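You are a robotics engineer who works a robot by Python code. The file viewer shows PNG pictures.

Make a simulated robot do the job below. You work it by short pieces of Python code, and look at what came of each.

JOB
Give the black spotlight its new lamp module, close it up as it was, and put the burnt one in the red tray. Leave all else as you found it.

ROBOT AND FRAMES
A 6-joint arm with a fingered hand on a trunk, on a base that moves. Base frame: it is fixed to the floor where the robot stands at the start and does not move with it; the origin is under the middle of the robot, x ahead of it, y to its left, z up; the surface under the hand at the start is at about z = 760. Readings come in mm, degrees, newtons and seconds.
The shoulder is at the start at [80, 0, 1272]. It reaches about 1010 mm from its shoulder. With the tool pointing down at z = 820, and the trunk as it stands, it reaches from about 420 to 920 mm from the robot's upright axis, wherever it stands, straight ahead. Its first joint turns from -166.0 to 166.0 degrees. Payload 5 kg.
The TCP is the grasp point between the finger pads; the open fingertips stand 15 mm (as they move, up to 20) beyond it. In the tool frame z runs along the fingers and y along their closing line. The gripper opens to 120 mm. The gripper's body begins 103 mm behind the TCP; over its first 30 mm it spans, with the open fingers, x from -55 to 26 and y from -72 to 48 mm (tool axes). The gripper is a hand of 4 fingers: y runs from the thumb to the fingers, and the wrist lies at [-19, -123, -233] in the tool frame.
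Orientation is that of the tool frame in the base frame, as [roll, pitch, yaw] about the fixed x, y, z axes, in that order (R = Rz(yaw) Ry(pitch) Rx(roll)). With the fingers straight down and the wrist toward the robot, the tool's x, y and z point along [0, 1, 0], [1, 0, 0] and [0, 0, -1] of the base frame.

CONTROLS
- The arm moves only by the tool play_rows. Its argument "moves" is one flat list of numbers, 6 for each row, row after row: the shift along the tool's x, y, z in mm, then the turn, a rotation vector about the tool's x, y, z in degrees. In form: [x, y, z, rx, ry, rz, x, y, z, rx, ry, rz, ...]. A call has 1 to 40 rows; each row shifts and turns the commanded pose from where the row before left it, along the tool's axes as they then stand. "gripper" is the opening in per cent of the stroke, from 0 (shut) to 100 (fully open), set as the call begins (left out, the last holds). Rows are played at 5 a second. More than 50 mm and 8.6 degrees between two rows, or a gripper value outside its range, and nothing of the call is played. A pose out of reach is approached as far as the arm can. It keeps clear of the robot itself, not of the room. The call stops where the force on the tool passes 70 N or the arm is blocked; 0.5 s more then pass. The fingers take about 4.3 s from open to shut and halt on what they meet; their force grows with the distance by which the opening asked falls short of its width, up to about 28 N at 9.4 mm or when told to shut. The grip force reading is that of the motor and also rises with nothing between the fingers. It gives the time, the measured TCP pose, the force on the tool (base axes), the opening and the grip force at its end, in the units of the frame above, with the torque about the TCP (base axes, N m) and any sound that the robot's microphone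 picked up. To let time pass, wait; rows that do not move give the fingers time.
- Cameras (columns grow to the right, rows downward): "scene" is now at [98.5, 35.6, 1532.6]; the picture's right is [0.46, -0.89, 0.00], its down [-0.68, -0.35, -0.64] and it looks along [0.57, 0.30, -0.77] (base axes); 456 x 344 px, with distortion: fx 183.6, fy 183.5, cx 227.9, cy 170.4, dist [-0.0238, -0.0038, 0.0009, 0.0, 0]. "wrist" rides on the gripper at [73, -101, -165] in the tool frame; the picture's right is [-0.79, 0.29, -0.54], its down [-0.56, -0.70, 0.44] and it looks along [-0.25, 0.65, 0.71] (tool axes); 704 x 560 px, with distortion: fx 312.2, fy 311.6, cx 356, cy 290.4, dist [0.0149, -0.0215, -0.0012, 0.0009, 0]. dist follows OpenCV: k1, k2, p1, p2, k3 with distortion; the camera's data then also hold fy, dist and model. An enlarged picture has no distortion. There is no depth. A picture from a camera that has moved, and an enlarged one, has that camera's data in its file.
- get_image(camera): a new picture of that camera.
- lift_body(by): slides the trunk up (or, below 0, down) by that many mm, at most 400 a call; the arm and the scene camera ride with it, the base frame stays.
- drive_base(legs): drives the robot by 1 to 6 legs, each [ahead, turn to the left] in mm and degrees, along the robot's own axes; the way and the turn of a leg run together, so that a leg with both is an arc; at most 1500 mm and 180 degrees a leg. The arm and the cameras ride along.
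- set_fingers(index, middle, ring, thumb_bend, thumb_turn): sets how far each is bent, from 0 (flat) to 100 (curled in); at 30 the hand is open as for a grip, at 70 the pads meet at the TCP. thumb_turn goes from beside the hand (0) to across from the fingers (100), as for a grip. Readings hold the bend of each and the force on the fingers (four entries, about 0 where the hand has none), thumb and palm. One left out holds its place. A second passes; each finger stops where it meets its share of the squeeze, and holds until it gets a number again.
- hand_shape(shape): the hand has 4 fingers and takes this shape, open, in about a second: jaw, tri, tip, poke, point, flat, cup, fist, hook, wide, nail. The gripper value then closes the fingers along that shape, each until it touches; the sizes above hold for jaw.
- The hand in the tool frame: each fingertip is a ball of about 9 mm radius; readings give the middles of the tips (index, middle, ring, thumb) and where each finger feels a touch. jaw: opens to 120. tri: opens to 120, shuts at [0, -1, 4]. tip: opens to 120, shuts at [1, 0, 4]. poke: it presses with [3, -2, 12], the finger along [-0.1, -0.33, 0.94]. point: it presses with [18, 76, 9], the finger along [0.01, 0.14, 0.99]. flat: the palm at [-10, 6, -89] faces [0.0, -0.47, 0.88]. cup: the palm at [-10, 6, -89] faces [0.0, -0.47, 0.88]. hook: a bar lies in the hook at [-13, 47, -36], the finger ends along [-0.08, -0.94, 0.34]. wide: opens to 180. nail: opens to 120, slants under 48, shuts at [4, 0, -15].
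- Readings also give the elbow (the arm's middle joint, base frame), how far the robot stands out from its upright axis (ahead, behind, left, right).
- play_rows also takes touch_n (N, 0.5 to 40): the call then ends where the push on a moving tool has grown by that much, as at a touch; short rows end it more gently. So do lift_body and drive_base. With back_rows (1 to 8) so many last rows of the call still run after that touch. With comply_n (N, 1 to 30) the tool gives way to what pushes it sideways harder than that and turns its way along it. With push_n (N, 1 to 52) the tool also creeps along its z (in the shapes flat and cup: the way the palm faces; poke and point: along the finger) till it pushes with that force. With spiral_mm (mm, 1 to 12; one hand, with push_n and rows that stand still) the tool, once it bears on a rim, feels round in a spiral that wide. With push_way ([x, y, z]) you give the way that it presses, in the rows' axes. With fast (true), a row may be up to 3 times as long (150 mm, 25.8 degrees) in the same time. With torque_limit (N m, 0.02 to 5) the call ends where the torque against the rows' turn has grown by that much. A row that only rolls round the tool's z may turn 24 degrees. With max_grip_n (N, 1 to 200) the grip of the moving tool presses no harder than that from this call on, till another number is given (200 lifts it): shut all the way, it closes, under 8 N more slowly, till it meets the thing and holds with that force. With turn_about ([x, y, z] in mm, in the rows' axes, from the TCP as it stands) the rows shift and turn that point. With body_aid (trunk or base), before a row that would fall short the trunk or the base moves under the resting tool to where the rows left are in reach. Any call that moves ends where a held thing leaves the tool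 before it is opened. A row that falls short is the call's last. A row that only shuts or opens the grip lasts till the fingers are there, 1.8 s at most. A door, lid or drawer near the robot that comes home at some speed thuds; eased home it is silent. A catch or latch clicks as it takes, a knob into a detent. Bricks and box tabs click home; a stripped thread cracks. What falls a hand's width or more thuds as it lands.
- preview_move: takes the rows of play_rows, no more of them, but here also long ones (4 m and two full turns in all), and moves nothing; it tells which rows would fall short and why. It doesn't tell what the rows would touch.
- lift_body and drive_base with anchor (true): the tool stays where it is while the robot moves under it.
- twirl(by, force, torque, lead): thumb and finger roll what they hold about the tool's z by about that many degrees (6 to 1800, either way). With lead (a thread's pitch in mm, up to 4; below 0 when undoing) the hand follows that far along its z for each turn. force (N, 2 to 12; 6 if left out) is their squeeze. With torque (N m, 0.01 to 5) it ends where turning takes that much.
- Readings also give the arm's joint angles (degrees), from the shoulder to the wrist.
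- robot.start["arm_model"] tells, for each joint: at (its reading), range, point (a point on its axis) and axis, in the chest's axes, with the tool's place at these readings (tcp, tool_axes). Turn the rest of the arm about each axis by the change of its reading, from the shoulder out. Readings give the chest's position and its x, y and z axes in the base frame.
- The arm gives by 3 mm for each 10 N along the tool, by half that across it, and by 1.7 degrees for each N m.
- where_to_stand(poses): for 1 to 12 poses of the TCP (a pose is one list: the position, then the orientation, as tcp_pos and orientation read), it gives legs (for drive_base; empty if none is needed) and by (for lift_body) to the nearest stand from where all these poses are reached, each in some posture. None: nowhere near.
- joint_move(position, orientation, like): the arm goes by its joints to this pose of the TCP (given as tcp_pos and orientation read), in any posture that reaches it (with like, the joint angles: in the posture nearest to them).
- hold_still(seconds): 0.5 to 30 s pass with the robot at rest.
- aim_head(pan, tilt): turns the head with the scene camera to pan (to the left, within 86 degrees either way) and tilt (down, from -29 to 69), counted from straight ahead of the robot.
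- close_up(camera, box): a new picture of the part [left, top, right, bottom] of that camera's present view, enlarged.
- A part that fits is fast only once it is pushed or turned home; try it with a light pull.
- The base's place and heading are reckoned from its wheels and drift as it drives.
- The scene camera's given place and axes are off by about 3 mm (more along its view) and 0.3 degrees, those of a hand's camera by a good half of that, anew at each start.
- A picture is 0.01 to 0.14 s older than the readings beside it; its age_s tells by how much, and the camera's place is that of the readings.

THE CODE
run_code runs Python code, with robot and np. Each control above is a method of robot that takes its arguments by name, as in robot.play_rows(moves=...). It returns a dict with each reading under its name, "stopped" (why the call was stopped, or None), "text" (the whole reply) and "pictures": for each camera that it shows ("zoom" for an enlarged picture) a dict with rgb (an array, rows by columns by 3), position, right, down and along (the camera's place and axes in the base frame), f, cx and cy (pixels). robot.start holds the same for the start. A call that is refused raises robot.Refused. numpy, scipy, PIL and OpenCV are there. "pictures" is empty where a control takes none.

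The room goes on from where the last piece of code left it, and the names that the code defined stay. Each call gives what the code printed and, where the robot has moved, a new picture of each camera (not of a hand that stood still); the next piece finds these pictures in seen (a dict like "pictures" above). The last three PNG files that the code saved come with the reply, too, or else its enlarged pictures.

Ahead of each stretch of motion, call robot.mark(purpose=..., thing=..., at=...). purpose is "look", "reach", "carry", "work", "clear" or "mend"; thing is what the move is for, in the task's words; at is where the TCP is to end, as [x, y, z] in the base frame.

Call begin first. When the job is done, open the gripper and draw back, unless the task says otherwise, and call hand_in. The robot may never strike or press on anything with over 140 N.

Request:
begin()

```text
The code runs in /workdir/runs/start0.
time: 0.0
tcp_pos: [492.4, 252.9, 879.8]
orientation: [-180.0, 0.0, 90.0]
contact_force: [0.9, 0.4, -0.6]
wrist_torque: [0.0, 0.0, -0.01]
gripper_width: 119.6
finger_force: 0.1
shape: jaw
bend: [30.0, 30.0, 30.0, 30.0, 97.0]
finger forces: [0.0, 0.0, 0.0, 0.0, 0.1, 0.0]
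fingertips: [[8.1, 67.9, 4.5], [-14.1, 68.9, 5.5], [-36.4, 69.2, -0.4], [-0.4, -68.6, 1.3]]
joint angles: [-38.9, 11.6, 0.0, 127.5, -23.3, -107.3, 25.5]
elbow: [174.8, 78.3, 880.2]
trunk travel left (down, up): [-552.0, 288.0]
robot x, y, heading: [1.5, -1.0, 0.0]
stands out: [584.0, 296.0, 344.0, 338.0]
chest position: [-0.3, -0.5, 1271.5]
chest axes: [[1.0, 0.0, 0.0], [0.0, 1.0, -0.0001], [0.0, 0.0001, 1.0]]
head pan, tilt: [27.5, 49.9]
at 0 s; pictures: scene, wrist
```

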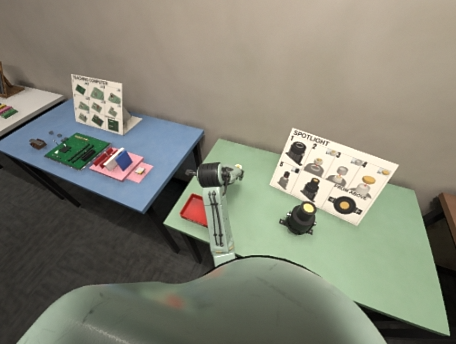

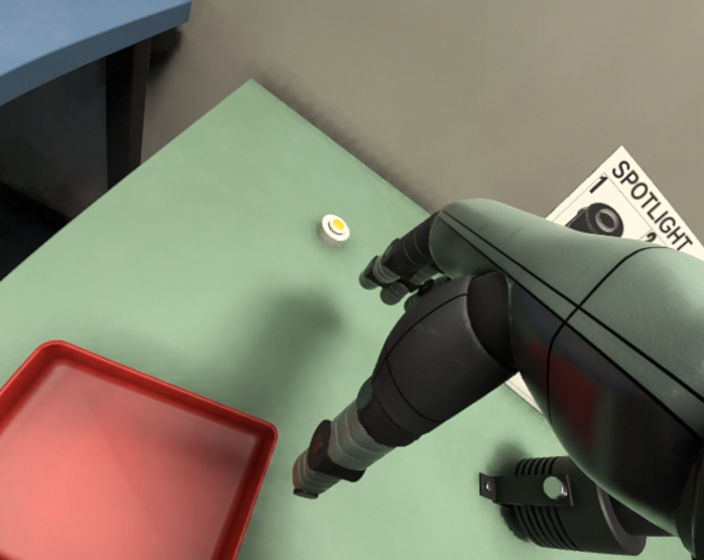

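```python
from PIL import Image
import cv2
def save(p,name,scale=1):
    im=Image.fromarray(np.asarray(p['rgb']).astype(np.uint8))
    if scale!=1: im=im.resize((int(im.width*scale),int(im.height*scale)),Image.LANCZOS)
    im.save(name)
print(robot.start.keys())
print(robot.start['arm_model'])
r=robot.close_up(camera='scene',box=[265,120,405,230]); p=r['pictures']['zoom']; print({k:v for k,v in p.items() if k!='rgb'},p['rgb'].shape); save(p,'card.png')
r=robot.close_up(camera='scene',box=[270,190,330,240]); p=r['pictures']['zoom']; save(p,'spot.png')
print(r['text'])
```

```text
dict_keys(['stopped', 'text', 'time', 'tcp_pos', 'orientation', 'contact_force', 'wrist_torque', 'gripper_width', 'finger_force', 'shape', 'bend', 'finger forces', 'fingertips', 'joint angles', 'elbow', 'trunk travel left (down, up)', 'robot x, y, heading', 'stands out', 'chest position', 'chest axes', 'head pan, tilt', 'pictures', 'arm_model'])
{'at': [-38.88, 11.65, 0.0, 127.48, -23.29, -107.29, 25.55], 'range': [[-164.0, 164.0], [-66.0, 124.0], [0.0, 0.0], [2.0, 147.0], [-164.0, 164.0], [-115.0, 115.0], [-172.0, 172.0]], 'point': [[79.9, -0.1, 105.1], [79.9, -0.1, 0.1], [99.1, 15.4, -119.5], [173.5, 75.3, -390.8], [251.7, 138.4, -333.9], [369.4, 233.3, -159.1], [411.5, 233.3, -215.0]], 'axis': [[0.0, 0.0001, -1.0], [0.6276, -0.7785, 0.0], [0.0, 0.0, 0.0], [0.6276, -0.7785, 0.0], [0.5094, 0.4106, 0.7562], [0.3437, -0.9028, 0.2587], [0.6018, 0.0002, -0.7986]], 'slides': [False, False, False, False, False, False, False], 'tcp': [492.3, 252.8, -392.1], 'tool_axes': [[0.0008, 1.0, 0.0009], [1.0, -0.0008, 0.0], [0.0, 0.0009, -1.0]]}
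{'position': array([  98.5,   35.6, 1532.6]), 'right': array([ 0.4612, -0.8873,  0.    ]), 'down': array([-0.6788, -0.3529, -0.6439]), 'along': array([ 0.5714,  0.297 , -0.7651]), 'f': 561.0, 'cx': -108.0, 'cy': 159.3, 'age_s': 0.063} (347, 456, 3)
6.83 times; it has an f, cx and cy of its own
at 0 s; pictures: card.png, spot.png
```

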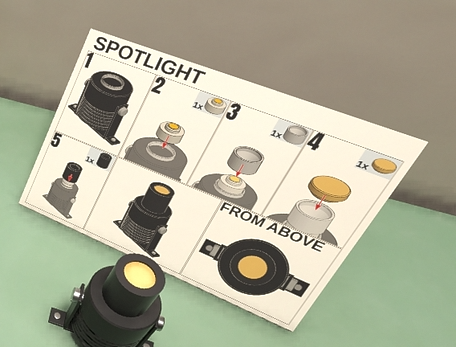

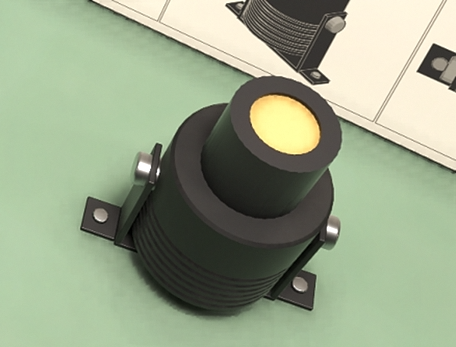

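```python
def zoom(cam,box,name=None,scale=2):
    r=robot.close_up(camera=cam,box=box); p=r['pictures']['zoom']
    if name: save(p,name,scale)
    return p
zoom('scene',[280,135,340,180],'a.png')
zoom('scene',[325,145,395,197],'b.png')
zoom('scene',[268,160,328,205],'c.png')
```

```text
at 0 s; pictures: a.png, b.png, c.png
```

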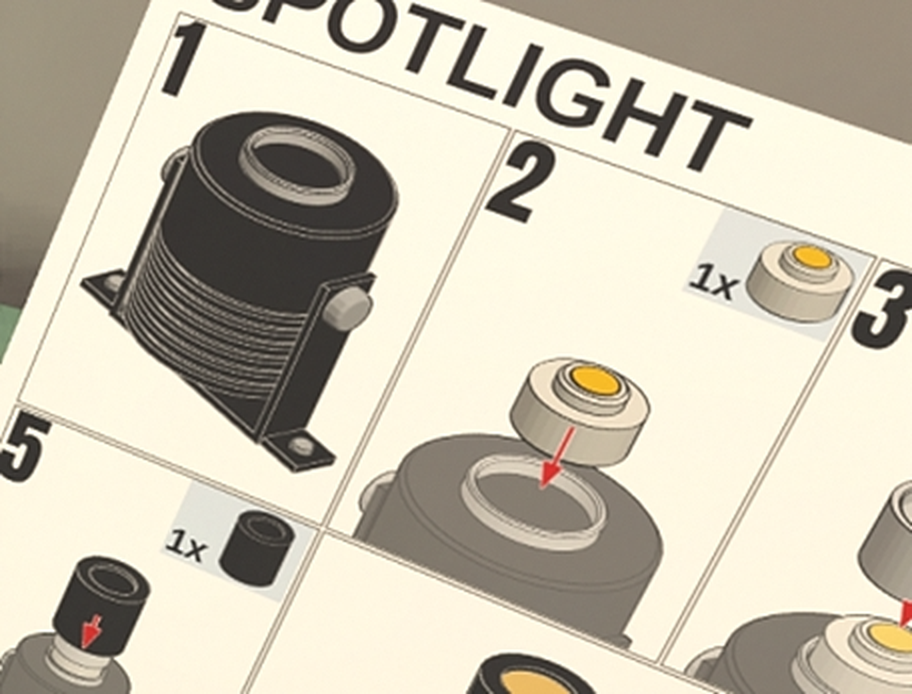

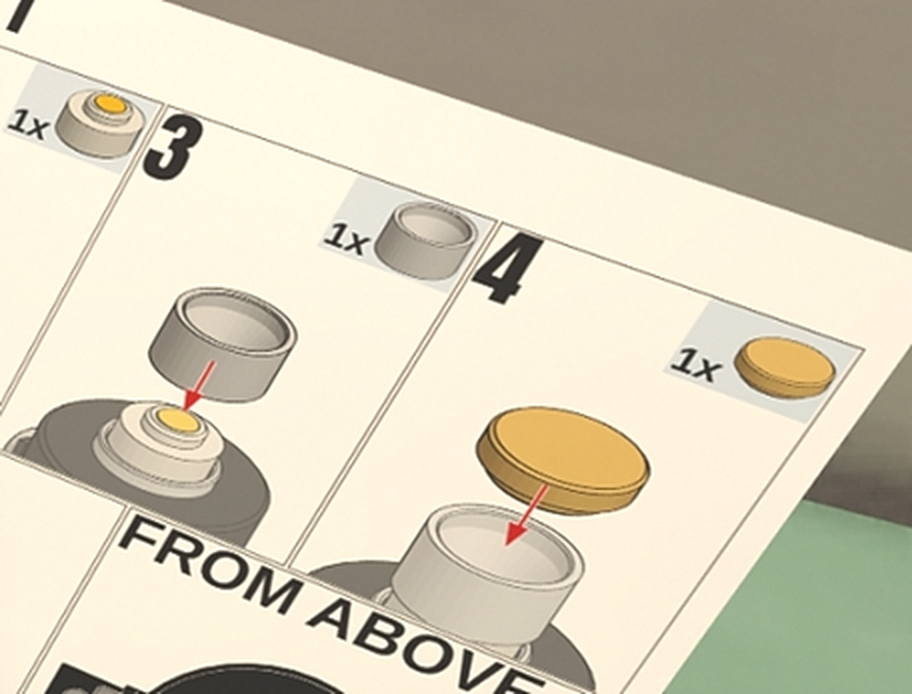

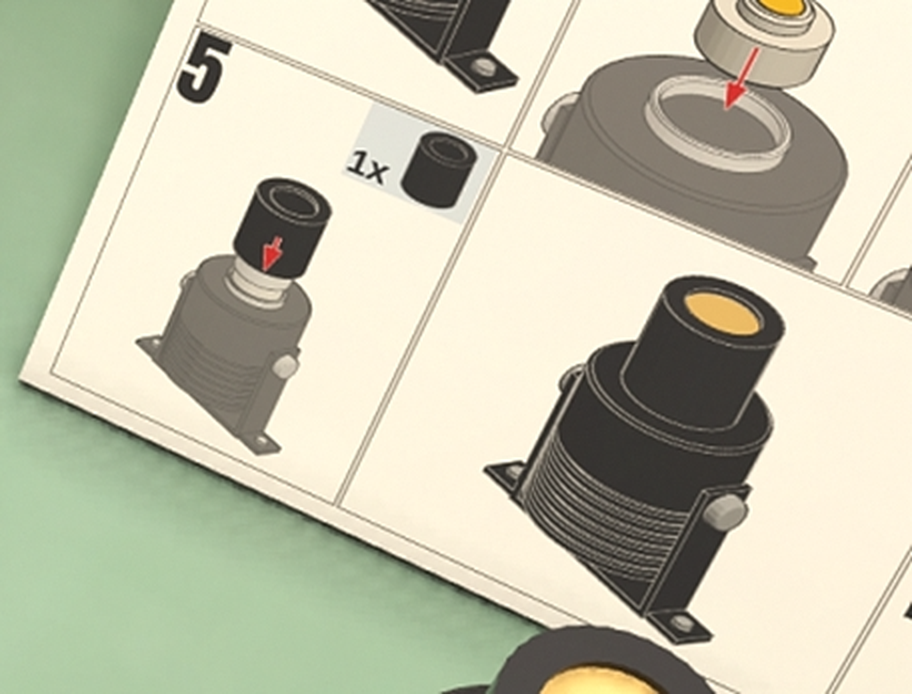

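```python
S0=robot.start['pictures']
for k,p in S0.items(): print(k,{a:b for a,b in p.items() if a!='rgb'})
zs=zoom('scene',[268,190,332,240],'a.png')
zm=zoom('scene',[205,150,265,195],'b.png')
zwm=zoom('wrist',[294,198,374,262],'c.png',1)
for p in (zs,zm,zwm): print({a:b for a,b in p.items() if a!='rgb'},p['rgb'].shape)
```

```text
scene {'position': array([  98.5,   35.6, 1532.6]), 'right': array([ 0.4612, -0.8873,  0.    ]), 'down': array([-0.6788, -0.3529, -0.6439]), 'along': array([ 0.5714,  0.297 , -0.7651]), 'f': 183.6, 'cx': 227.9, 'cy': 170.4, 'fy': 183.5, 'dist': array([-0.0238, -0.0038,  0.0009,  0.    ,  0.    ]), 'model': 'radial', 'age_s': 0.063}
wrist {'position': array([ 392.6,  325.6, 1046. ]), 'right': array([ 0.2882, -0.7902,  0.5408]), 'down': array([-0.7011, -0.5589, -0.4429]), 'along': array([ 0.6522, -0.2515, -0.7151]), 'f': 312.2, 'cx': 356.0, 'cy': 290.4, 'fy': 311.6, 'dist': array([ 0.0149, -0.0215, -0.0012,  0.0009,  0.    ]), 'model': 'radial', 'age_s': 0.073}
{'position': array([  98.5,   35.6, 1532.6]), 'right': array([ 0.4612, -0.8873,  0.    ]), 'down': array([-0.6788, -0.3529, -0.6439]), 'along': array([ 0.5714,  0.297 , -0.7651]), 'f': 1253.4, 'cx': -268.9, 'cy': -133.8, 'age_s': 0.063} (347, 456, 3)
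{'position': array([  98.5,   35.6, 1532.6]), 'right': array([ 0.4612, -0.8873,  0.    ]), 'down': array([-0.6788, -0.3529, -0.6439]), 'along': array([ 0.5714,  0.297 , -0.7651]), 'f': 1394.3, 'cx': 173.7, 'cy': 157.3, 'age_s': 0.063} (347, 456, 3)
{'position': array([ 392.6,  325.6, 1046. ]), 'right': array([ 0.2882, -0.7902,  0.5408]), 'down': array([-0.7011, -0.5589, -0.4429]), 'along': array([ 0.6522, -0.2515, -0.7151]), 'f': 2746.2, 'cx': 545.3, 'cy': 812.6, 'age_s': 0.073} (563, 704, 3)
at 0 s; pictures: a.png, b.png, c.png
```

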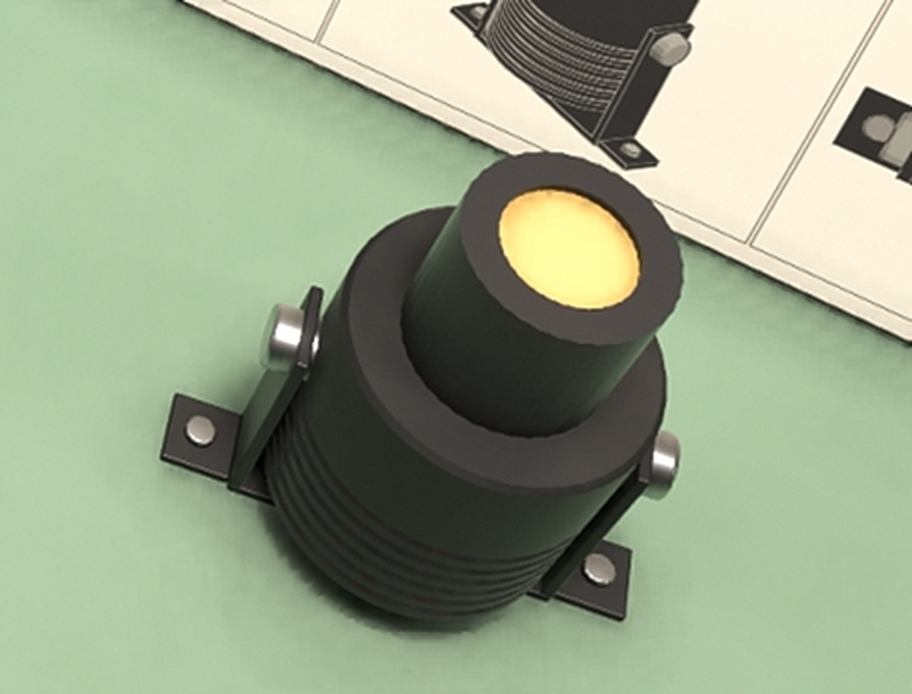

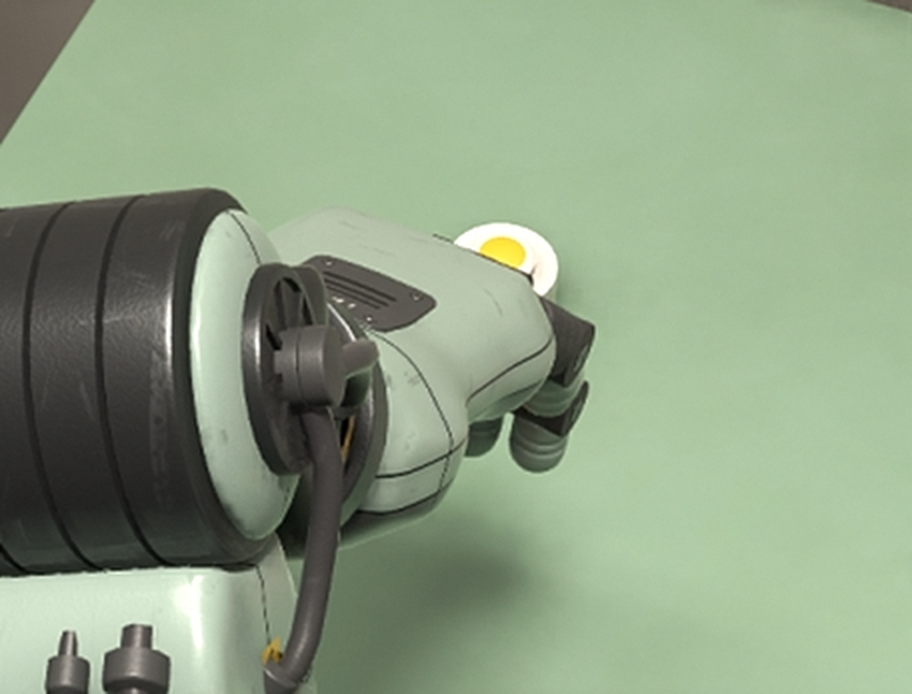

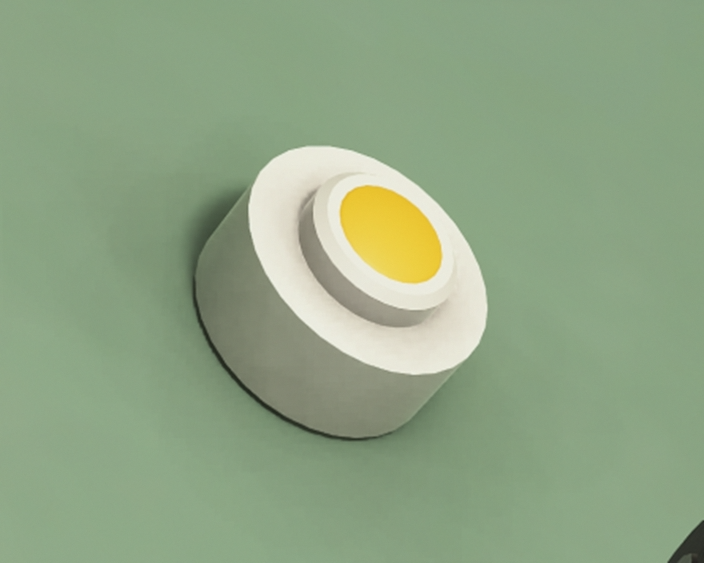

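```python
from scipy.spatial.transform import Rotation as Rot
from scipy.optimize import least_squares
def ray(p,u,v):
    fy=p.get('fy',p['f'])
    if 'dist' in p:
        K=np.array([[p['f'],0,p['cx']],[0,fy,p['cy']],[0,0,1]])
        x,y=cv2.undistortPoints(np.array([[[u,v]]],float),K,np.array(p['dist'],float))[0,0]
    else:
        x,y=(u-p['cx'])/p['f'],(v-p['cy'])/fy
    d=x*np.array(p['right'])+y*np.array(p['down'])+np.array(p['along'])
    return np.array(p['position'],float),d/np.linalg.norm(d)
def onz(p,u,v,z):
    o,d=ray(p,u,v); return o+d*(z-o[2])/d[2]
def proj(p,P):
    P=np.atleast_2d(P)-np.array(p['position'])
    x=P@np.array(p['right']);y=P@np.array(p['down']);z=P@np.array(p['along'])
    x=x/z;y=y/z
    if 'dist' in p:
        k1,k2,p1,p2,k3=p['dist'];r2=x*x+y*y;s=1+k1*r2+k2*r2**2+k3*r2**3
        x,y=x*s+2*p1*x*y+p2*(r2+2*x*x),y*s+p1*(r2+2*y*y)+2*p2*x*y
    return np.c_[x*p['f']+p['cx'],y*p.get('fy',p['f'])+p['cy']]
def tri(*obs):
    A=np.zeros((3,3));b=np.zeros(3);R=[]
    for p,u,v in obs:
        o,d=ray(p,u,v);M=np.eye(3)-np.outer(d,d);A+=M;b+=M@o;R.append((o,M))
    X=np.linalg.solve(A,b)
    return X,[round(float(np.linalg.norm(M@(X-o))),2) for o,M in R]
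np.set_printoptions(precision=2,suppress=True)
print(tri((zm,501/2,255/2),(zwm,391,234)))
zws=zoom('wrist',[465,425,665,560],'a.png',1)
print({a:b for a,b in zws.items() if a!='rgb'},zws['rgb'].shape)
for uv in [(200,430),(600,568)]: print(onz(zs,uv[0]/2,uv[1]/2,765))
```

```text
(array([706.65, 289.9 , 784.88]), [0.19, 0.19])
{'position': array([ 392.6,  325.6, 1046. ]), 'right': array([ 0.29, -0.79,  0.54]), 'down': array([-0.7 , -0.56, -0.44]), 'along': array([ 0.65, -0.25, -0.72]), 'f': 1015.4, 'cx': -353.5, 'cy': -401.8, 'age_s': 0.073} (563, 704, 3)
[519.77 -15.09 765.  ]
[ 532.91 -139.4   765.  ]
at 0 s; pictures: a.png
```

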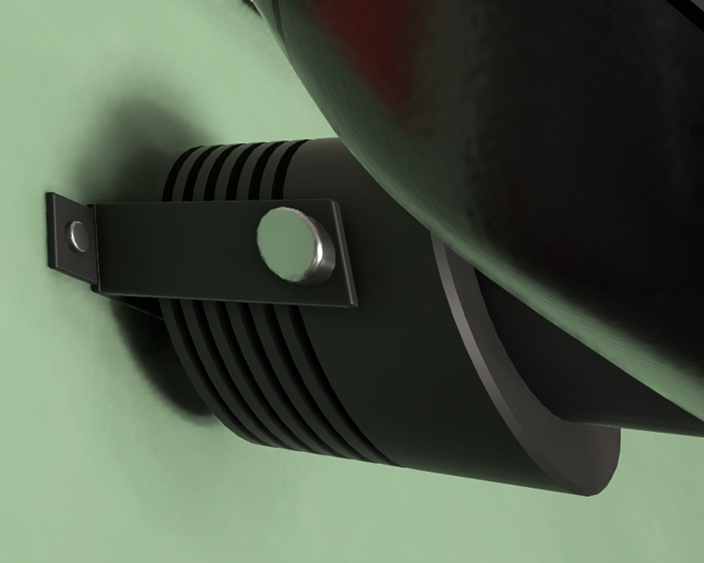

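```python
print(tri((zs,200.5/2,429/2),(zws,80,236)))
print(tri((zs,176/2,394/2),(zws,53,193)),tri((zs,161/2,457/2),(zws,54,267)))
def circ(c,r,z,n=360):
    t=np.linspace(0,2*np.pi,n,endpoint=False)
    return np.c_[c[0]+r*np.cos(t),c[1]+r*np.sin(t),np.full(n,z)]
def cres(p,pts,c,r,z):
    out=[]
    for u,v in pts:
        X=onz(p,u,v,z); out.append(np.hypot(X[0]-c[0],X[1]-c[1])-r)
    return out
def fitc(p,pts,z):
    X=np.array([onz(p,u,v,z) for u,v in pts])
    s=least_squares(lambda q:np.hypot(X[:,0]-q[0],X[:,1]-q[1])-q[2],[X[:,0].mean(),X[:,1].mean(),20])
    return s.x,round(float(np.abs(s.fun).max()),2)
def overlay(p,circles,name,scale=2,pts=()):
    im=np.asarray(p['rgb']).astype(np.uint8)
    im=cv2.resize(im,None,fx=scale,fy=scale,interpolation=cv2.INTER_CUBIC)
    for c,r,z in circles:
        for u,v in proj(p,circ(c,r,z,90)):
            cv2.circle(im,(int(round((u+.5)*scale-.5)),int(round((v+.5)*scale-.5))),1,(255,0,0),-1)
    for P in pts:
        u,v=proj(p,P)[0]; cv2.drawMarker(im,(int(round((u+.5)*scale-.5)),int(round((v+.5)*scale-.5))),(0,0,255),cv2.MARKER_CROSS,12,1)
    Image.fromarray(im).save(name)
captop=np.array([(462,215),(480,172),(545,152),(620,175),(668,222),(683,272),(660,325),(600,345),(520,320),(475,265)])/2
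capin=np.array([(499,228),(512,196),(550,185),(600,198),(632,230),(641,265),(625,298),(585,310),(535,293),(507,260)])/2
capbot=np.array([(402,320),(412,365),(450,410),(500,433),(545,436),(585,420)])/2
htop=np.array([(349,310),(365,255),(400,222),(445,207),(362,370),(410,435),(480,477),(545,488),(610,470),(655,425),(665,375)])/2
for z in (880,890,900,910,920): print('captop',z,fitc(zs,captop,z),fitc(zs,capin,z))
for z in (840,850,860,870): print('h',z,fitc(zs,htop,z),fitc(zs,capbot,z), fitc(zws,[(437,240),(450,300),(480,375),(520,440),(560,480),(595,493),(616,470),(620,440)],z), fitc(zws,[(475,270),(490,320),(515,370),(545,405),(570,420)],z))
mt=[(248,200),(262,165),(315,146),(380,162),(440,205),(475,255),(487,305),(470,355),(415,374),(350,355),(290,305),(258,250)]
mb=[(194,280),(205,330),(245,388),(300,426),(355,439),(395,428)]
mboss=[(313,212),(325,182),(357,172),(410,192),(448,235),(456,272),(440,302),(410,310),(360,292),(325,253)]
mbb=[(300,225),(310,265),(350,308),(400,326),(425,320)]
my=[(340,213),(350,192),(372,185),(410,200),(435,228),(442,255),(432,277),(410,283),(375,270),(348,242)]
for z in (775,778,780,782,785): print(z,fitc(zwm,mt,z),fitc(zwm,mboss,z),fitc(zwm,mbb,z),fitc(zwm,my,z))
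for z in (758,760,762,765): print(z,fitc(zwm,mb,z))
```

```text
(array([515.12, -14.56, 770.95]), [1.58, 1.58])
(array([525.27,  -4.19, 767.53]), [1.42, 1.42]) (array([502.3 ,  -6.34, 766.97]), [1.48, 1.48])
captop 880 (array([561.72, -86.58,  31.15]), 0.8) (array([561.32, -86.09,  20.22]), 0.49)
captop 890 (array([554.63, -84.7 ,  30.68]), 0.79) (array([554.23, -84.23,  19.91]), 0.48)
captop 900 (array([547.53, -82.83,  30.2 ]), 0.77) (array([547.13, -82.36,  19.6 ]), 0.48)
captop 910 (array([540.43, -80.96,  29.72]), 0.76) (array([540.04, -80.5 ,  19.29]), 0.47)
captop 920 (array([533.33, -79.09,  29.24]), 0.75) (array([532.95, -78.63,  18.98]), 0.46)
h 840 (array([547.97, -82.85,  45.71]), 0.81) (array([547.07, -82.75,  29.64]), 0.26) (array([ 547.28, -165.15,   54.2 ]), 1.24) (array([ 547.24, -167.38,   33.2 ]), 0.78)
h 850 (array([541.48, -81.14,  45.05]), 0.8) (array([540.59, -81.04,  29.21]), 0.26) (array([ 539.77, -141.33,   51.57]), 1.18) (array([ 539.74, -143.45,   31.59]), 0.74)
h 860 (array([534.99, -79.43,  44.39]), 0.79) (array([534.11, -79.33,  28.79]), 0.26) (array([ 532.26, -117.5 ,   48.94]), 1.12) (array([ 532.23, -119.52,   29.97]), 0.71)
h 870 (array([528.5 , -77.72,  43.73]), 0.78) (array([527.64, -77.63,  28.36]), 0.25) (array([524.75, -93.68,  46.31]), 1.06) (array([524.72, -95.59,  28.36]), 0.67)
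775 (array([711.06, 289.28,  20.46]), 0.42) (array([716.27, 288.7 ,  12.56]), 0.33) (array([711.45, 289.18,  12.29]), 0.03) (array([718.39, 288.4 ,   8.95]), 0.17)
778 (array([707.53, 289.68,  20.24]), 0.41) (array([712.69, 289.11,  12.42]), 0.33) (array([707.92, 289.58,  12.16]), 0.03) (array([714.78, 288.82,   8.86]), 0.17)
780 (array([705.18, 289.95,  20.09]), 0.41) (array([710.3 , 289.38,  12.33]), 0.33) (array([705.57, 289.85,  12.07]), 0.03) (array([712.38, 289.09,   8.79]), 0.17)
782 (array([702.83, 290.22,  19.93]), 0.41) (array([707.91, 289.66,  12.24]), 0.32) (array([703.21, 290.12,  11.98]), 0.03) (array([709.97, 289.37,   8.72]), 0.16)
785 (array([699.31, 290.62,  19.71]), 0.4) (array([704.33, 290.06,  12.1 ]), 0.32) (array([699.68, 290.52,  11.84]), 0.03) (array([706.37, 289.78,   8.62]), 0.16)
758 (array([709.82, 289.44,  20.14]), 0.13)
760 (array([707.62, 289.69,  20.  ]), 0.13)
762 (array([705.42, 289.94,  19.86]), 0.13)
765 (array([702.11, 290.32,  19.65]), 0.13)
at 0 s; pictures: none, as the robot has not moved
```

```python
sc=S0['scene'];wr=S0['wrist']
print('card bottom',onz(sc,270,186,760),onz(sc,357,225,760))
print('table',[onz(sc,u,v,760) for u,v in [(220,139),(164,224),(414,190),(450,335)]])
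print('tray',[onz(wr,u,v,785) for u,v in [(50,340),(278,425),(235,559),(0,388)]], [onz(sc,u,v,785) for u,v in [(192,194),(180,215),(207,227)]])
O=[-180,0,90]
poses=[[523,-77,1010]+O,[523,-77,885]+O,[520,60,775]+O,[520,150,800]+O,[707,290,770]+O,[707,290,900]+O,[400,330,780]+O,[400,330,900]+O]
for q in poses: print(q,robot.where_to_stand(poses=[q])['text'])
print(robot.where_to_stand(poses=poses)['text'])
print(robot.preview_move(moves=[-330,30,-130,0,0,0])['text'])
zoom('scene',[272,163,302,190],'a.png')
zoom('scene',[160,175,230,240],'b.png')
```

```text
card bottom [682.32  95.21 760.  ] [ 659.03 -321.12  760.  ]
table [array([886.49, 502.48, 760.  ]), array([269.46, 443.59, 760.  ]), array([1004.47, -583.53,  760.  ]), array([ 383.95, -645.1 ,  760.  ])]
tray [array([442.63, 412.51, 785.  ]), array([462.12, 251.56, 785.  ]), array([378.69, 240.39, 785.  ]), array([407.69, 412.19, 785.  ])] [array([445.65, 410.53, 785.  ]), array([329.94, 394.95, 785.  ]), array([338.16, 259.85, 785.  ])]
[523, -77, 1010, -180, 0, 90] legs: []
by: 100.0
[523, -77, 885, -180, 0, 90] legs: []
by: 0.0
[520, 60, 775, -180, 0, 90] legs: []
by: 0.0
[520, 150, 800, -180, 0, 90] legs: []
by: 0.0
[707, 290, 770, -180, 0, 90] legs: []
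by: -100.0
[707, 290, 900, -180, 0, 90] legs: []
by: 0.0
[400, 330, 780, -180, 0, 90] legs: []
by: 0.0
[400, 330, 900, -180, 0, 90] legs: []
by: 100.0
legs: [[0.0, -90.0], [-75.0, 0.0], [0.0, 90.0]]
by: 100.0
would fall short: row 1 (row 1: joint 5 at its end (1 is at the shoulder); short by 213.0 mm and 0.0 degrees; the last pose is in reach with the trunk moved by 100.0 mm; with body_aid the robot looks for a place from which the rows are in reach)
fingertips at the last pose, as now bent (base frame): [[590.0, -69.0, 1006.0], [591.0, -91.0, 1005.0], [591.0, -113.0, 1010.0], [453.0, -77.0, 1008.0]]
at 0 s; pictures: scene, wrist, a.png, b.png
```

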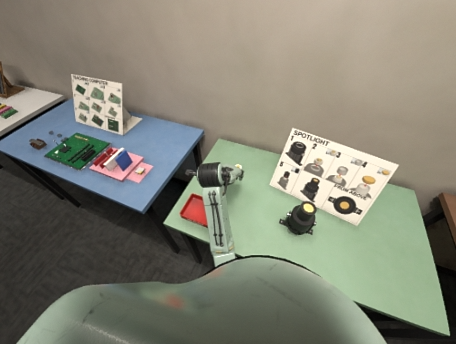

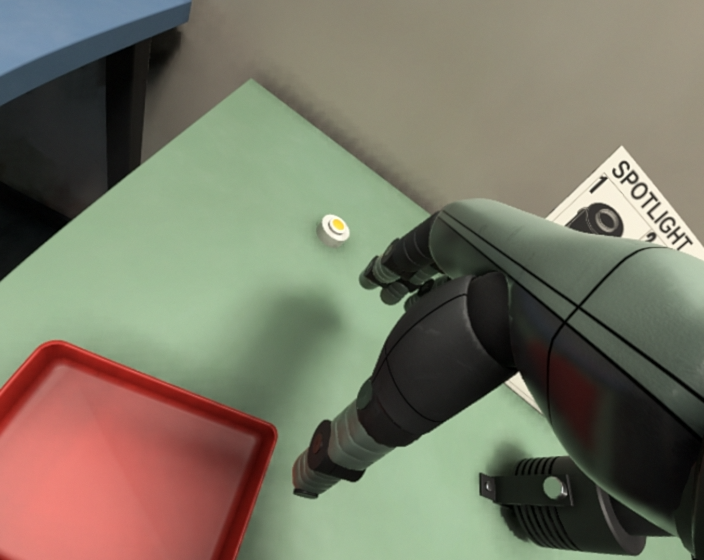

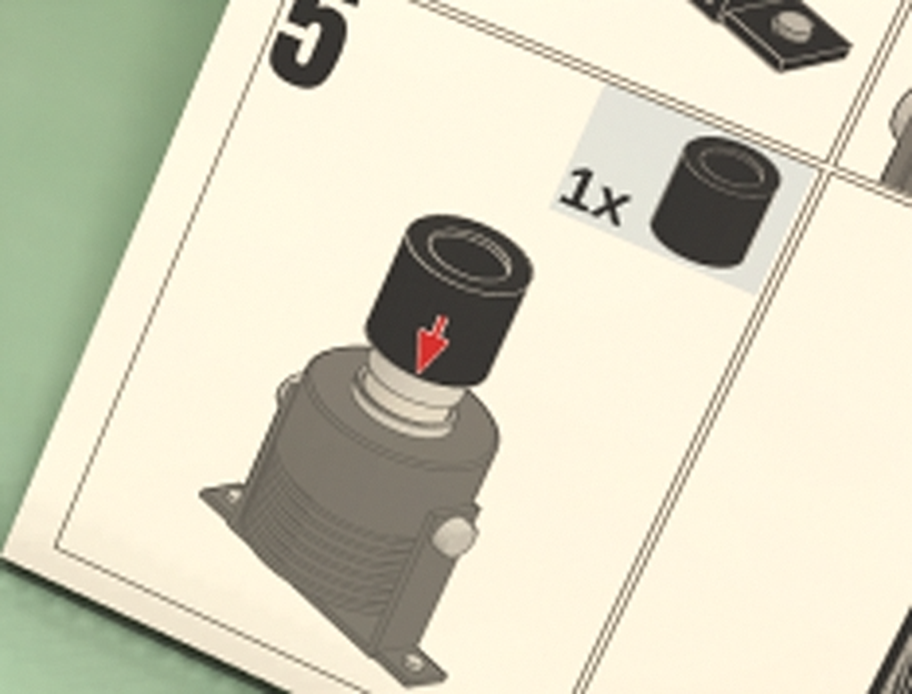

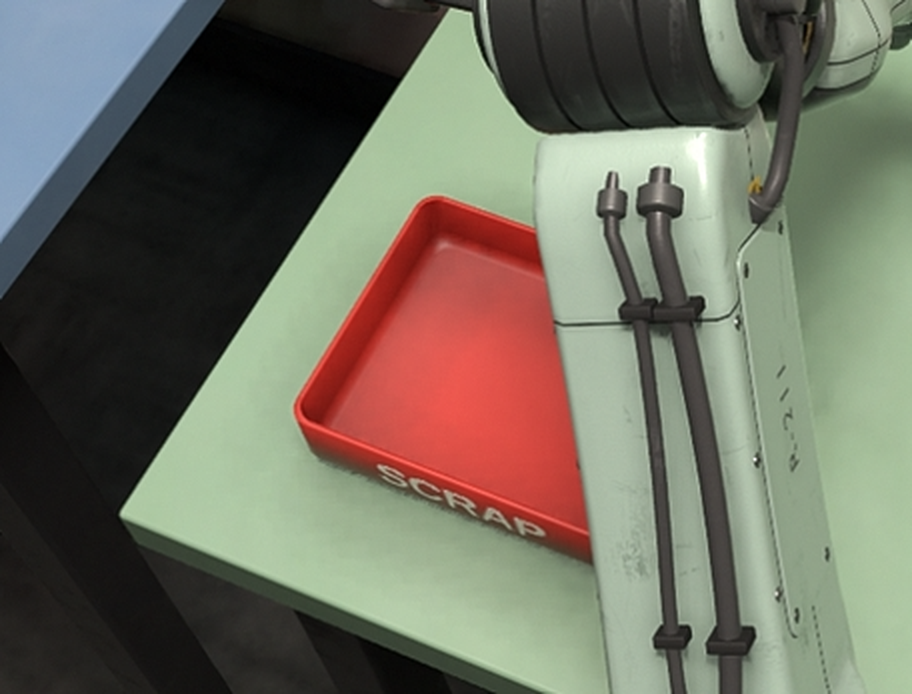

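```python
AM=robot.start['arm_model']
q0=np.array(AM['at']);PT=np.array(AM['point']);AX=np.array(AM['axis']);RG=np.array(AM['range'])
def fk(q):
    R=np.eye(3);t=np.zeros(3);pts=[]
    for i in range(7):
        pts.append(R@PT[i]+t)
        if np.linalg.norm(AX[i])<.5: continue
        Ri=Rot.from_rotvec(AX[i]/np.linalg.norm(AX[i])*np.radians(q[i]-q0[i])).as_matrix()
        t=t+R@(PT[i]-Ri@PT[i]);R=R@Ri
    return R@np.array(AM['tcp'])+t,R@np.array(AM['tool_axes']).T,np.array(pts)
def RM(o): return Rot.from_euler('xyz',o,degrees=True).as_matrix()
idx=[0,1,3,4,5,6]
def ik(P,yaw,lift,qi=None):
    Rt=RM([-180,0,yaw]);Pt=np.array(P)-[0,0,1271.5+lift]
    def f(x):
        q=np.zeros(7);q[idx]=x;p,R,_=fk(q)
        return np.r_[p-Pt,300*Rot.from_matrix(R@Rt.T).as_rotvec()]
    s=least_squares(f,(q0 if qi is None else qi)[idx]);q=np.zeros(7);q[idx]=s.x
    return q,np.linalg.norm(s.fun),fk(q)[2]+[0,0,1271.5+lift]
for lift in (100,130,160):
  print('lift',lift)
  for P,ys in [([523,-77,1000],(90,120,135,150,165)),([523,-77,885],(90,135,150)),([540,80,775],(135,150)),([707,290,768],(115,135,150)),([400,325,775],(135,150)),([400,325,860],(135,150))]:
    for y in ys:
        q,e,pts=ik(P,y,lift);print(P,y,q[idx].round(0),round(e,1),'elbow',pts[3].round(0),'wrist',pts[5].round(0))
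```

```text
lift 100
[523, -77, 1000] 90 [  17.   10.  135.   11. -109.  -10.] 0.0 elbow [183. -31. 977.] wrist [ 400.  -96. 1233.]
[523, -77, 1000] 120 [  24.   15.  128.   32. -115.  -33.] 0.0 elbow [209. -58. 988.] wrist [ 426. -155. 1233.]
[523, -77, 1000] 135 [  26.   18.  122.   41. -119.  -44.] 0.0 elbow [227. -71. 997.] wrist [ 450. -178. 1233.]
[523, -77, 1000] 150 [  26.   22.  116.   47. -124.  -54.] 0.0 elbow [ 247.  -81. 1007.] wrist [ 478. -193. 1233.]
[523, -77, 1000] 165 [  25.   25.  110.   50. -130.  -65.] 0.0 elbow [ 268.  -88. 1019.] wrist [ 510. -201. 1233.]
[523, -77, 885] 90 [ 17.  -1. 125.  10. -88. -14.] 0.0 elbow [108.  -9. 964.] wrist [ 400.  -96. 1118.]
[523, -77, 885] 135 [  26.    9.  113.   36. -104.  -56.] 0.0 elbow [170. -43. 975.] wrist [ 450. -178. 1118.]
[523, -77, 885] 150 [  26.   13.  107.   40. -111.  -68.] 0.0 elbow [195. -56. 983.] wrist [ 478. -193. 1118.]
[540, 80, 775] 135 [  3.   1. 102.  27. -78. -48.] 0.0 elbow [128.  -3. 965.] wrist [ 467.  -21. 1008.]
[540, 80, 775] 150 [  5.   5.  97.  33. -86. -62.] 0.0 elbow [157.  -7. 970.] wrist [ 495.  -36. 1008.]
[707, 290, 768] 115 [-23.  28.  63.   2. -54.  -3.] 0.0 elbow [ 290.   88. 1032.] wrist [ 604.  220. 1001.]
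[707, 290, 768] 135 [-19.  32.  58.  19. -56. -32.] 0.0 elbow [ 313.   80. 1045.] wrist [ 634.  189. 1001.]
[707, 290, 768] 150 [-17.  36.  49.  28. -60. -52.] 0.0 elbow [ 341.   78. 1066.] wrist [ 662.  174. 1001.]
[400, 325, 775] 135 [-42.  -6. 110.   2. -67.  -3.] 0.0 elbow [ 76.  -4. 963.] wrist [ 327.  224. 1008.]
[400, 325, 775] 150 [-37.  -5. 109.  14. -70. -24.] 0.0 elbow [ 85.   4. 963.] wrist [ 355.  209. 1008.]
[400, 325, 860] 135 [-42.  -3. 122.   2. -82.  -2.] 0.0 elbow [ 93.  12. 963.] wrist [ 327.  224. 1093.]
[400, 325, 860] 150 [-37.  -1. 120.  14. -84. -20.] 0.0 elbow [103.  17. 964.] wrist [ 355.  209. 1093.]
lift 130
[523, -77, 1000] 90 [  17.    6.  133.   10. -103.  -11.] 0.0 elbow [ 159.  -24. 1001.] wrist [ 400.  -96. 1233.]
[523, -77, 1000] 120 [  24.   12.  125.   31. -110.  -36.] 0.0 elbow [ 189.  -49. 1011.] wrist [ 426. -155. 1233.]
[523, -77, 1000] 135 [  26.   15.  120.   39. -115.  -47.] 0.0 elbow [ 209.  -62. 1019.] wrist [ 450. -178. 1233.]
[523, -77, 1000] 150 [  26.   19.  114.   44. -121.  -58.] 0.0 elbow [ 231.  -73. 1029.] wrist [ 478. -193. 1233.]
[523, -77, 1000] 165 [  25.   23.  108.   48. -127.  -69.] 0.0 elbow [ 254.  -81. 1040.] wrist [ 510. -201. 1233.]
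[523, -77, 885] 90 [ 17.  -3. 121.  10. -82. -15.] 0.0 elbow [ 95.  -5. 993.] wrist [ 400.  -96. 1118.]
[523, -77, 885] 135 [  26.    7.  109.   35. -100.  -59.] 0.0 elbow [ 160.  -38. 1002.] wrist [ 450. -178. 1118.]
[523, -77, 885] 150 [  26.   11.  104.   39. -107.  -71.] 0.0 elbow [ 186.  -52. 1010.] wrist [ 478. -193. 1118.]
[540, 80, 775] 135 [  3.   1.  98.  28. -74. -50.] 0.0 elbow [125.  -3. 995.] wrist [ 467.  -21. 1008.]
[540, 80, 775] 150 [  5.   5.  93.  33. -82. -65.] 0.0 elbow [ 155.   -7. 1000.] wrist [ 495.  -36. 1008.]
[707, 290, 768] 115 [-23.  29.  56.   2. -49.  -3.] 0.0 elbow [ 294.   90. 1065.] wrist [ 604.  220. 1001.]
[707, 290, 768] 135 [-19.  33.  50.  20. -51. -34.] 0.0 elbow [ 319.   82. 1080.] wrist [ 634.  189. 1001.]
[707, 290, 768] 150 [-17.  38.  41.  31. -54. -56.] 0.0 elbow [ 350.   81. 1106.] wrist [ 662.  174. 1001.]
[400, 325, 775] 135 [-42.  -7. 106.   2. -62.  -3.] 0.0 elbow [ 74.  -6. 993.] wrist [ 327.  224. 1008.]
[400, 325, 775] 150 [-37.  -5. 104.  15. -65. -25.] 0.0 elbow [ 83.   2. 993.] wrist [ 355.  209. 1008.]
[400, 325, 860] 135 [-42.  -5. 118.   2. -77.  -3.] 0.0 elbow [ 85.   4. 993.] wrist [ 327.  224. 1093.]
[400, 325, 860] 150 [-37.  -3. 116.  14. -79. -21.] 0.0 elbow [ 95.  11. 993.] wrist [ 355.  209. 1093.]
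lift 160
[523, -77, 1000] 90 [ 17.   3. 130.  10. -98. -12.] 0.0 elbow [ 138.  -18. 1027.] wrist [ 400.  -96. 1233.]
[523, -77, 1000] 120 [  24.    9.  123.   30. -106.  -39.] 0.0 elbow [ 172.  -41. 1035.] wrist [ 426. -155. 1233.]
[523, -77, 1000] 135 [  26.   13.  118.   38. -111.  -51.] 0.0 elbow [ 194.  -55. 1043.] wrist [ 450. -178. 1233.]
[523, -77, 1000] 150 [  26.   16.  112.   43. -118.  -62.] 0.0 elbow [ 217.  -67. 1052.] wrist [ 478. -193. 1233.]
[523, -77, 1000] 165 [  25.   20.  106.   46. -124.  -73.] 0.0 elbow [ 241.  -75. 1063.] wrist [ 510. -201. 1233.]
[523, -77, 885] 90 [ 17.  -5. 117.  10. -77. -16.] 0.0 elbow [  85.   -2. 1023.] wrist [ 400.  -96. 1118.]
[523, -77, 885] 135 [ 26.   6. 106.  35. -96. -62.] 0.0 elbow [ 152.  -35. 1030.] wrist [ 450. -178. 1118.]
[523, -77, 885] 150 [  26.   10.  100.   38. -103.  -74.] 0.0 elbow [ 179.  -48. 1038.] wrist [ 478. -193. 1118.]
[540, 80, 775] 135 [  3.   1.  93.  29. -69. -52.] 0.0 elbow [ 126.   -3. 1025.] wrist [ 467.  -21. 1008.]
[540, 80, 775] 150 [  5.   5.  88.  34. -78. -68.] 0.0 elbow [ 155.   -7. 1030.] wrist [ 495.  -36. 1008.]
[707, 290, 768] 115 [-23.  31.  49.   2. -42.  -3.] 0.0 elbow [ 302.   94. 1102.] wrist [ 604.  220. 1001.]
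[707, 290, 768] 135 [-19.  35.  41.  22. -44. -38.] 0.0 elbow [ 330.   86. 1120.] wrist [ 634.  189. 1001.]
[707, 290, 768] 150 [-17.  43.  27.  35. -46. -63.] 0.0 elbow [ 371.   87. 1158.] wrist [ 662.  174. 1001.]
[400, 325, 775] 135 [-42.  -7. 101.   2. -57.  -3.] 0.0 elbow [  74.   -6. 1023.] wrist [ 327.  224. 1008.]
[400, 325, 775] 150 [-37.  -5.  99.  16. -60. -26.] 0.0 elbow [  83.    2. 1023.] wrist [ 355.  209. 1008.]
[400, 325, 860] 135 [-42.  -6. 114.   2. -71.  -3.] 0.0 elbow [  79.   -1. 1023.] wrist [ 327.  224. 1093.]
[400, 325, 860] 150 [-37.  -4. 112.  14. -74. -23.] 0.0 elbow [  89.    6. 1023.] wrist [ 355.  209. 1093.]
at 0 s; pictures: none, as the robot has not moved
```

```python
LAST=robot.start
def show(r,full=False):
    global LAST
    LAST=r
    if full: print(r['text']); return r
    keys=['time','tcp_pos','orientation','contact_force','wrist_torque','gripper_width','finger_force','finger forces','fingertips']
    print('stopped:',r['stopped'])
    skip=('shape','bend','joint angles','elbow','trunk travel','robot x','stands out','chest','head pan')
    print(' | '.join(l for l in r['text'].split('\n') if not l.startswith(skip)))
    return r
robot.mark(purpose='reach',thing='black cap of the spotlight',at=[523,-77,985])
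r=show(robot.lift_body(by=150))
r=show(robot.hand_shape(shape='tri'),True)
```

```text
stopped: None
time: 2.4 | tcp_pos: [491.9, 254.2, 1029.6] | orientation: [-180.0, 0.0, 90.0] | contact_force: [0.2, 0.1, 0.5] | wrist_torque: [-0.01, 0.02, 0.01] | gripper_width: 119.8 | finger_force: 0.0 | finger forces: [0.0, 0.0, 0.1, 0.1, 0.1, 0.0] | fingertips: [[8.1, 67.9, 4.5], [-14.1, 68.9, 5.5], [-36.4, 69.2, -0.4], [-0.2, -70.5, 2.3]]
time: 3.3
tcp_pos: [492.4, 253.6, 1030.3]
orientation: [-180.0, 0.0, 89.9]
contact_force: [-0.3, 0.6, 1.0]
wrist_torque: [-0.05, 0.01, -0.04]
gripper_width: 118.6
finger_force: 0.1
shape: tri
bend: [31.0, 30.0, 92.0, 30.0, 97.0]
finger forces: [0.1, 0.0, 0.1, 0.0, 0.0, 0.1]
fingertips: [[10.3, 67.8, 3.6], [-11.5, 69.2, 4.9], [-33.6, -9.0, -60.2], [-0.2, -70.5, 2.3]]
joint angles: [-38.9, 11.6, 0.0, 127.5, -23.3, -107.2, 25.6]
elbow: [172.1, 78.3, 1031.8]
trunk travel left (down, up): [-702.0, 138.0]
robot x, y, heading: [1.5, -1.0, 0.0]
stands out: [584.0, 296.0, 344.0, 338.0]
chest position: [-0.2, -0.3, 1422.9]
chest axes: [[1.0, 0.0, 0.0], [0.0, 1.0, -0.0001], [0.0, 0.0001, 1.0]]
head pan, tilt: [27.5, 49.9]
at 3 s; pictures: scene, wrist
```

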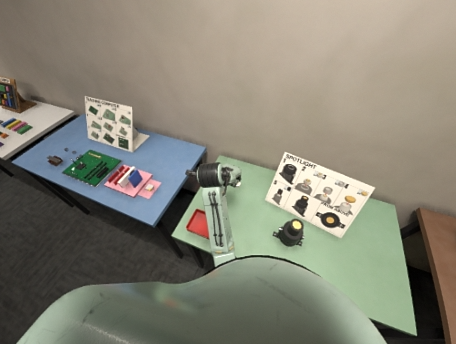

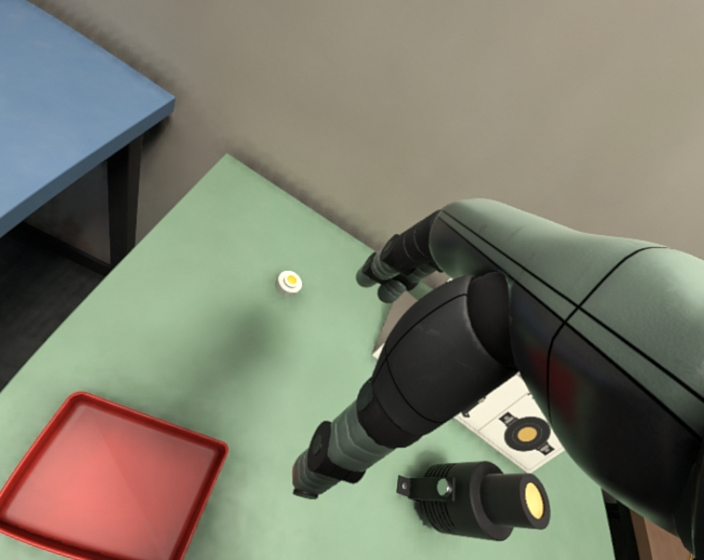

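```python
S1=dict(seen)
w1=zoom('wrist',[390,430,560,560],'a.png',1.5)
s1=zoom('scene',[262,208,322,253],'b.png',2)
w1m=zoom('wrist',[245,246,335,318],'c.png',1)
for p in (w1,s1,w1m): print({a:b for a,b in p.items() if a!='rgb'},p['rgb'].shape)
```

```text
{'position': array([ 391.6,  323.9, 1195. ]), 'right': array([ 0.29, -0.79,  0.54]), 'down': array([-0.7 , -0.56, -0.44]), 'along': array([ 0.65, -0.25, -0.71]), 'f': 1271.8, 'cx': -137.8, 'cy': -562.4, 'age_s': 0.089} (563, 704, 3)
{'position': array([  98.4,   35.6, 1683. ]), 'right': array([ 0.46, -0.89,  0.  ]), 'down': array([-0.68, -0.35, -0.64]), 'along': array([ 0.57,  0.3 , -0.77]), 'f': 1371.2, 'cx': -255.1, 'cy': -279.2, 'age_s': 0.079} (347, 456, 3)
{'position': array([ 391.6,  323.9, 1195. ]), 'right': array([ 0.29, -0.79,  0.54]), 'down': array([-0.7 , -0.56, -0.44]), 'along': array([ 0.65, -0.25, -0.71]), 'f': 2437.1, 'cx': 866.6, 'cy': 347.3, 'age_s': 0.089} (563, 704, 3)
at 3 s; pictures: a.png, b.png, c.png
```

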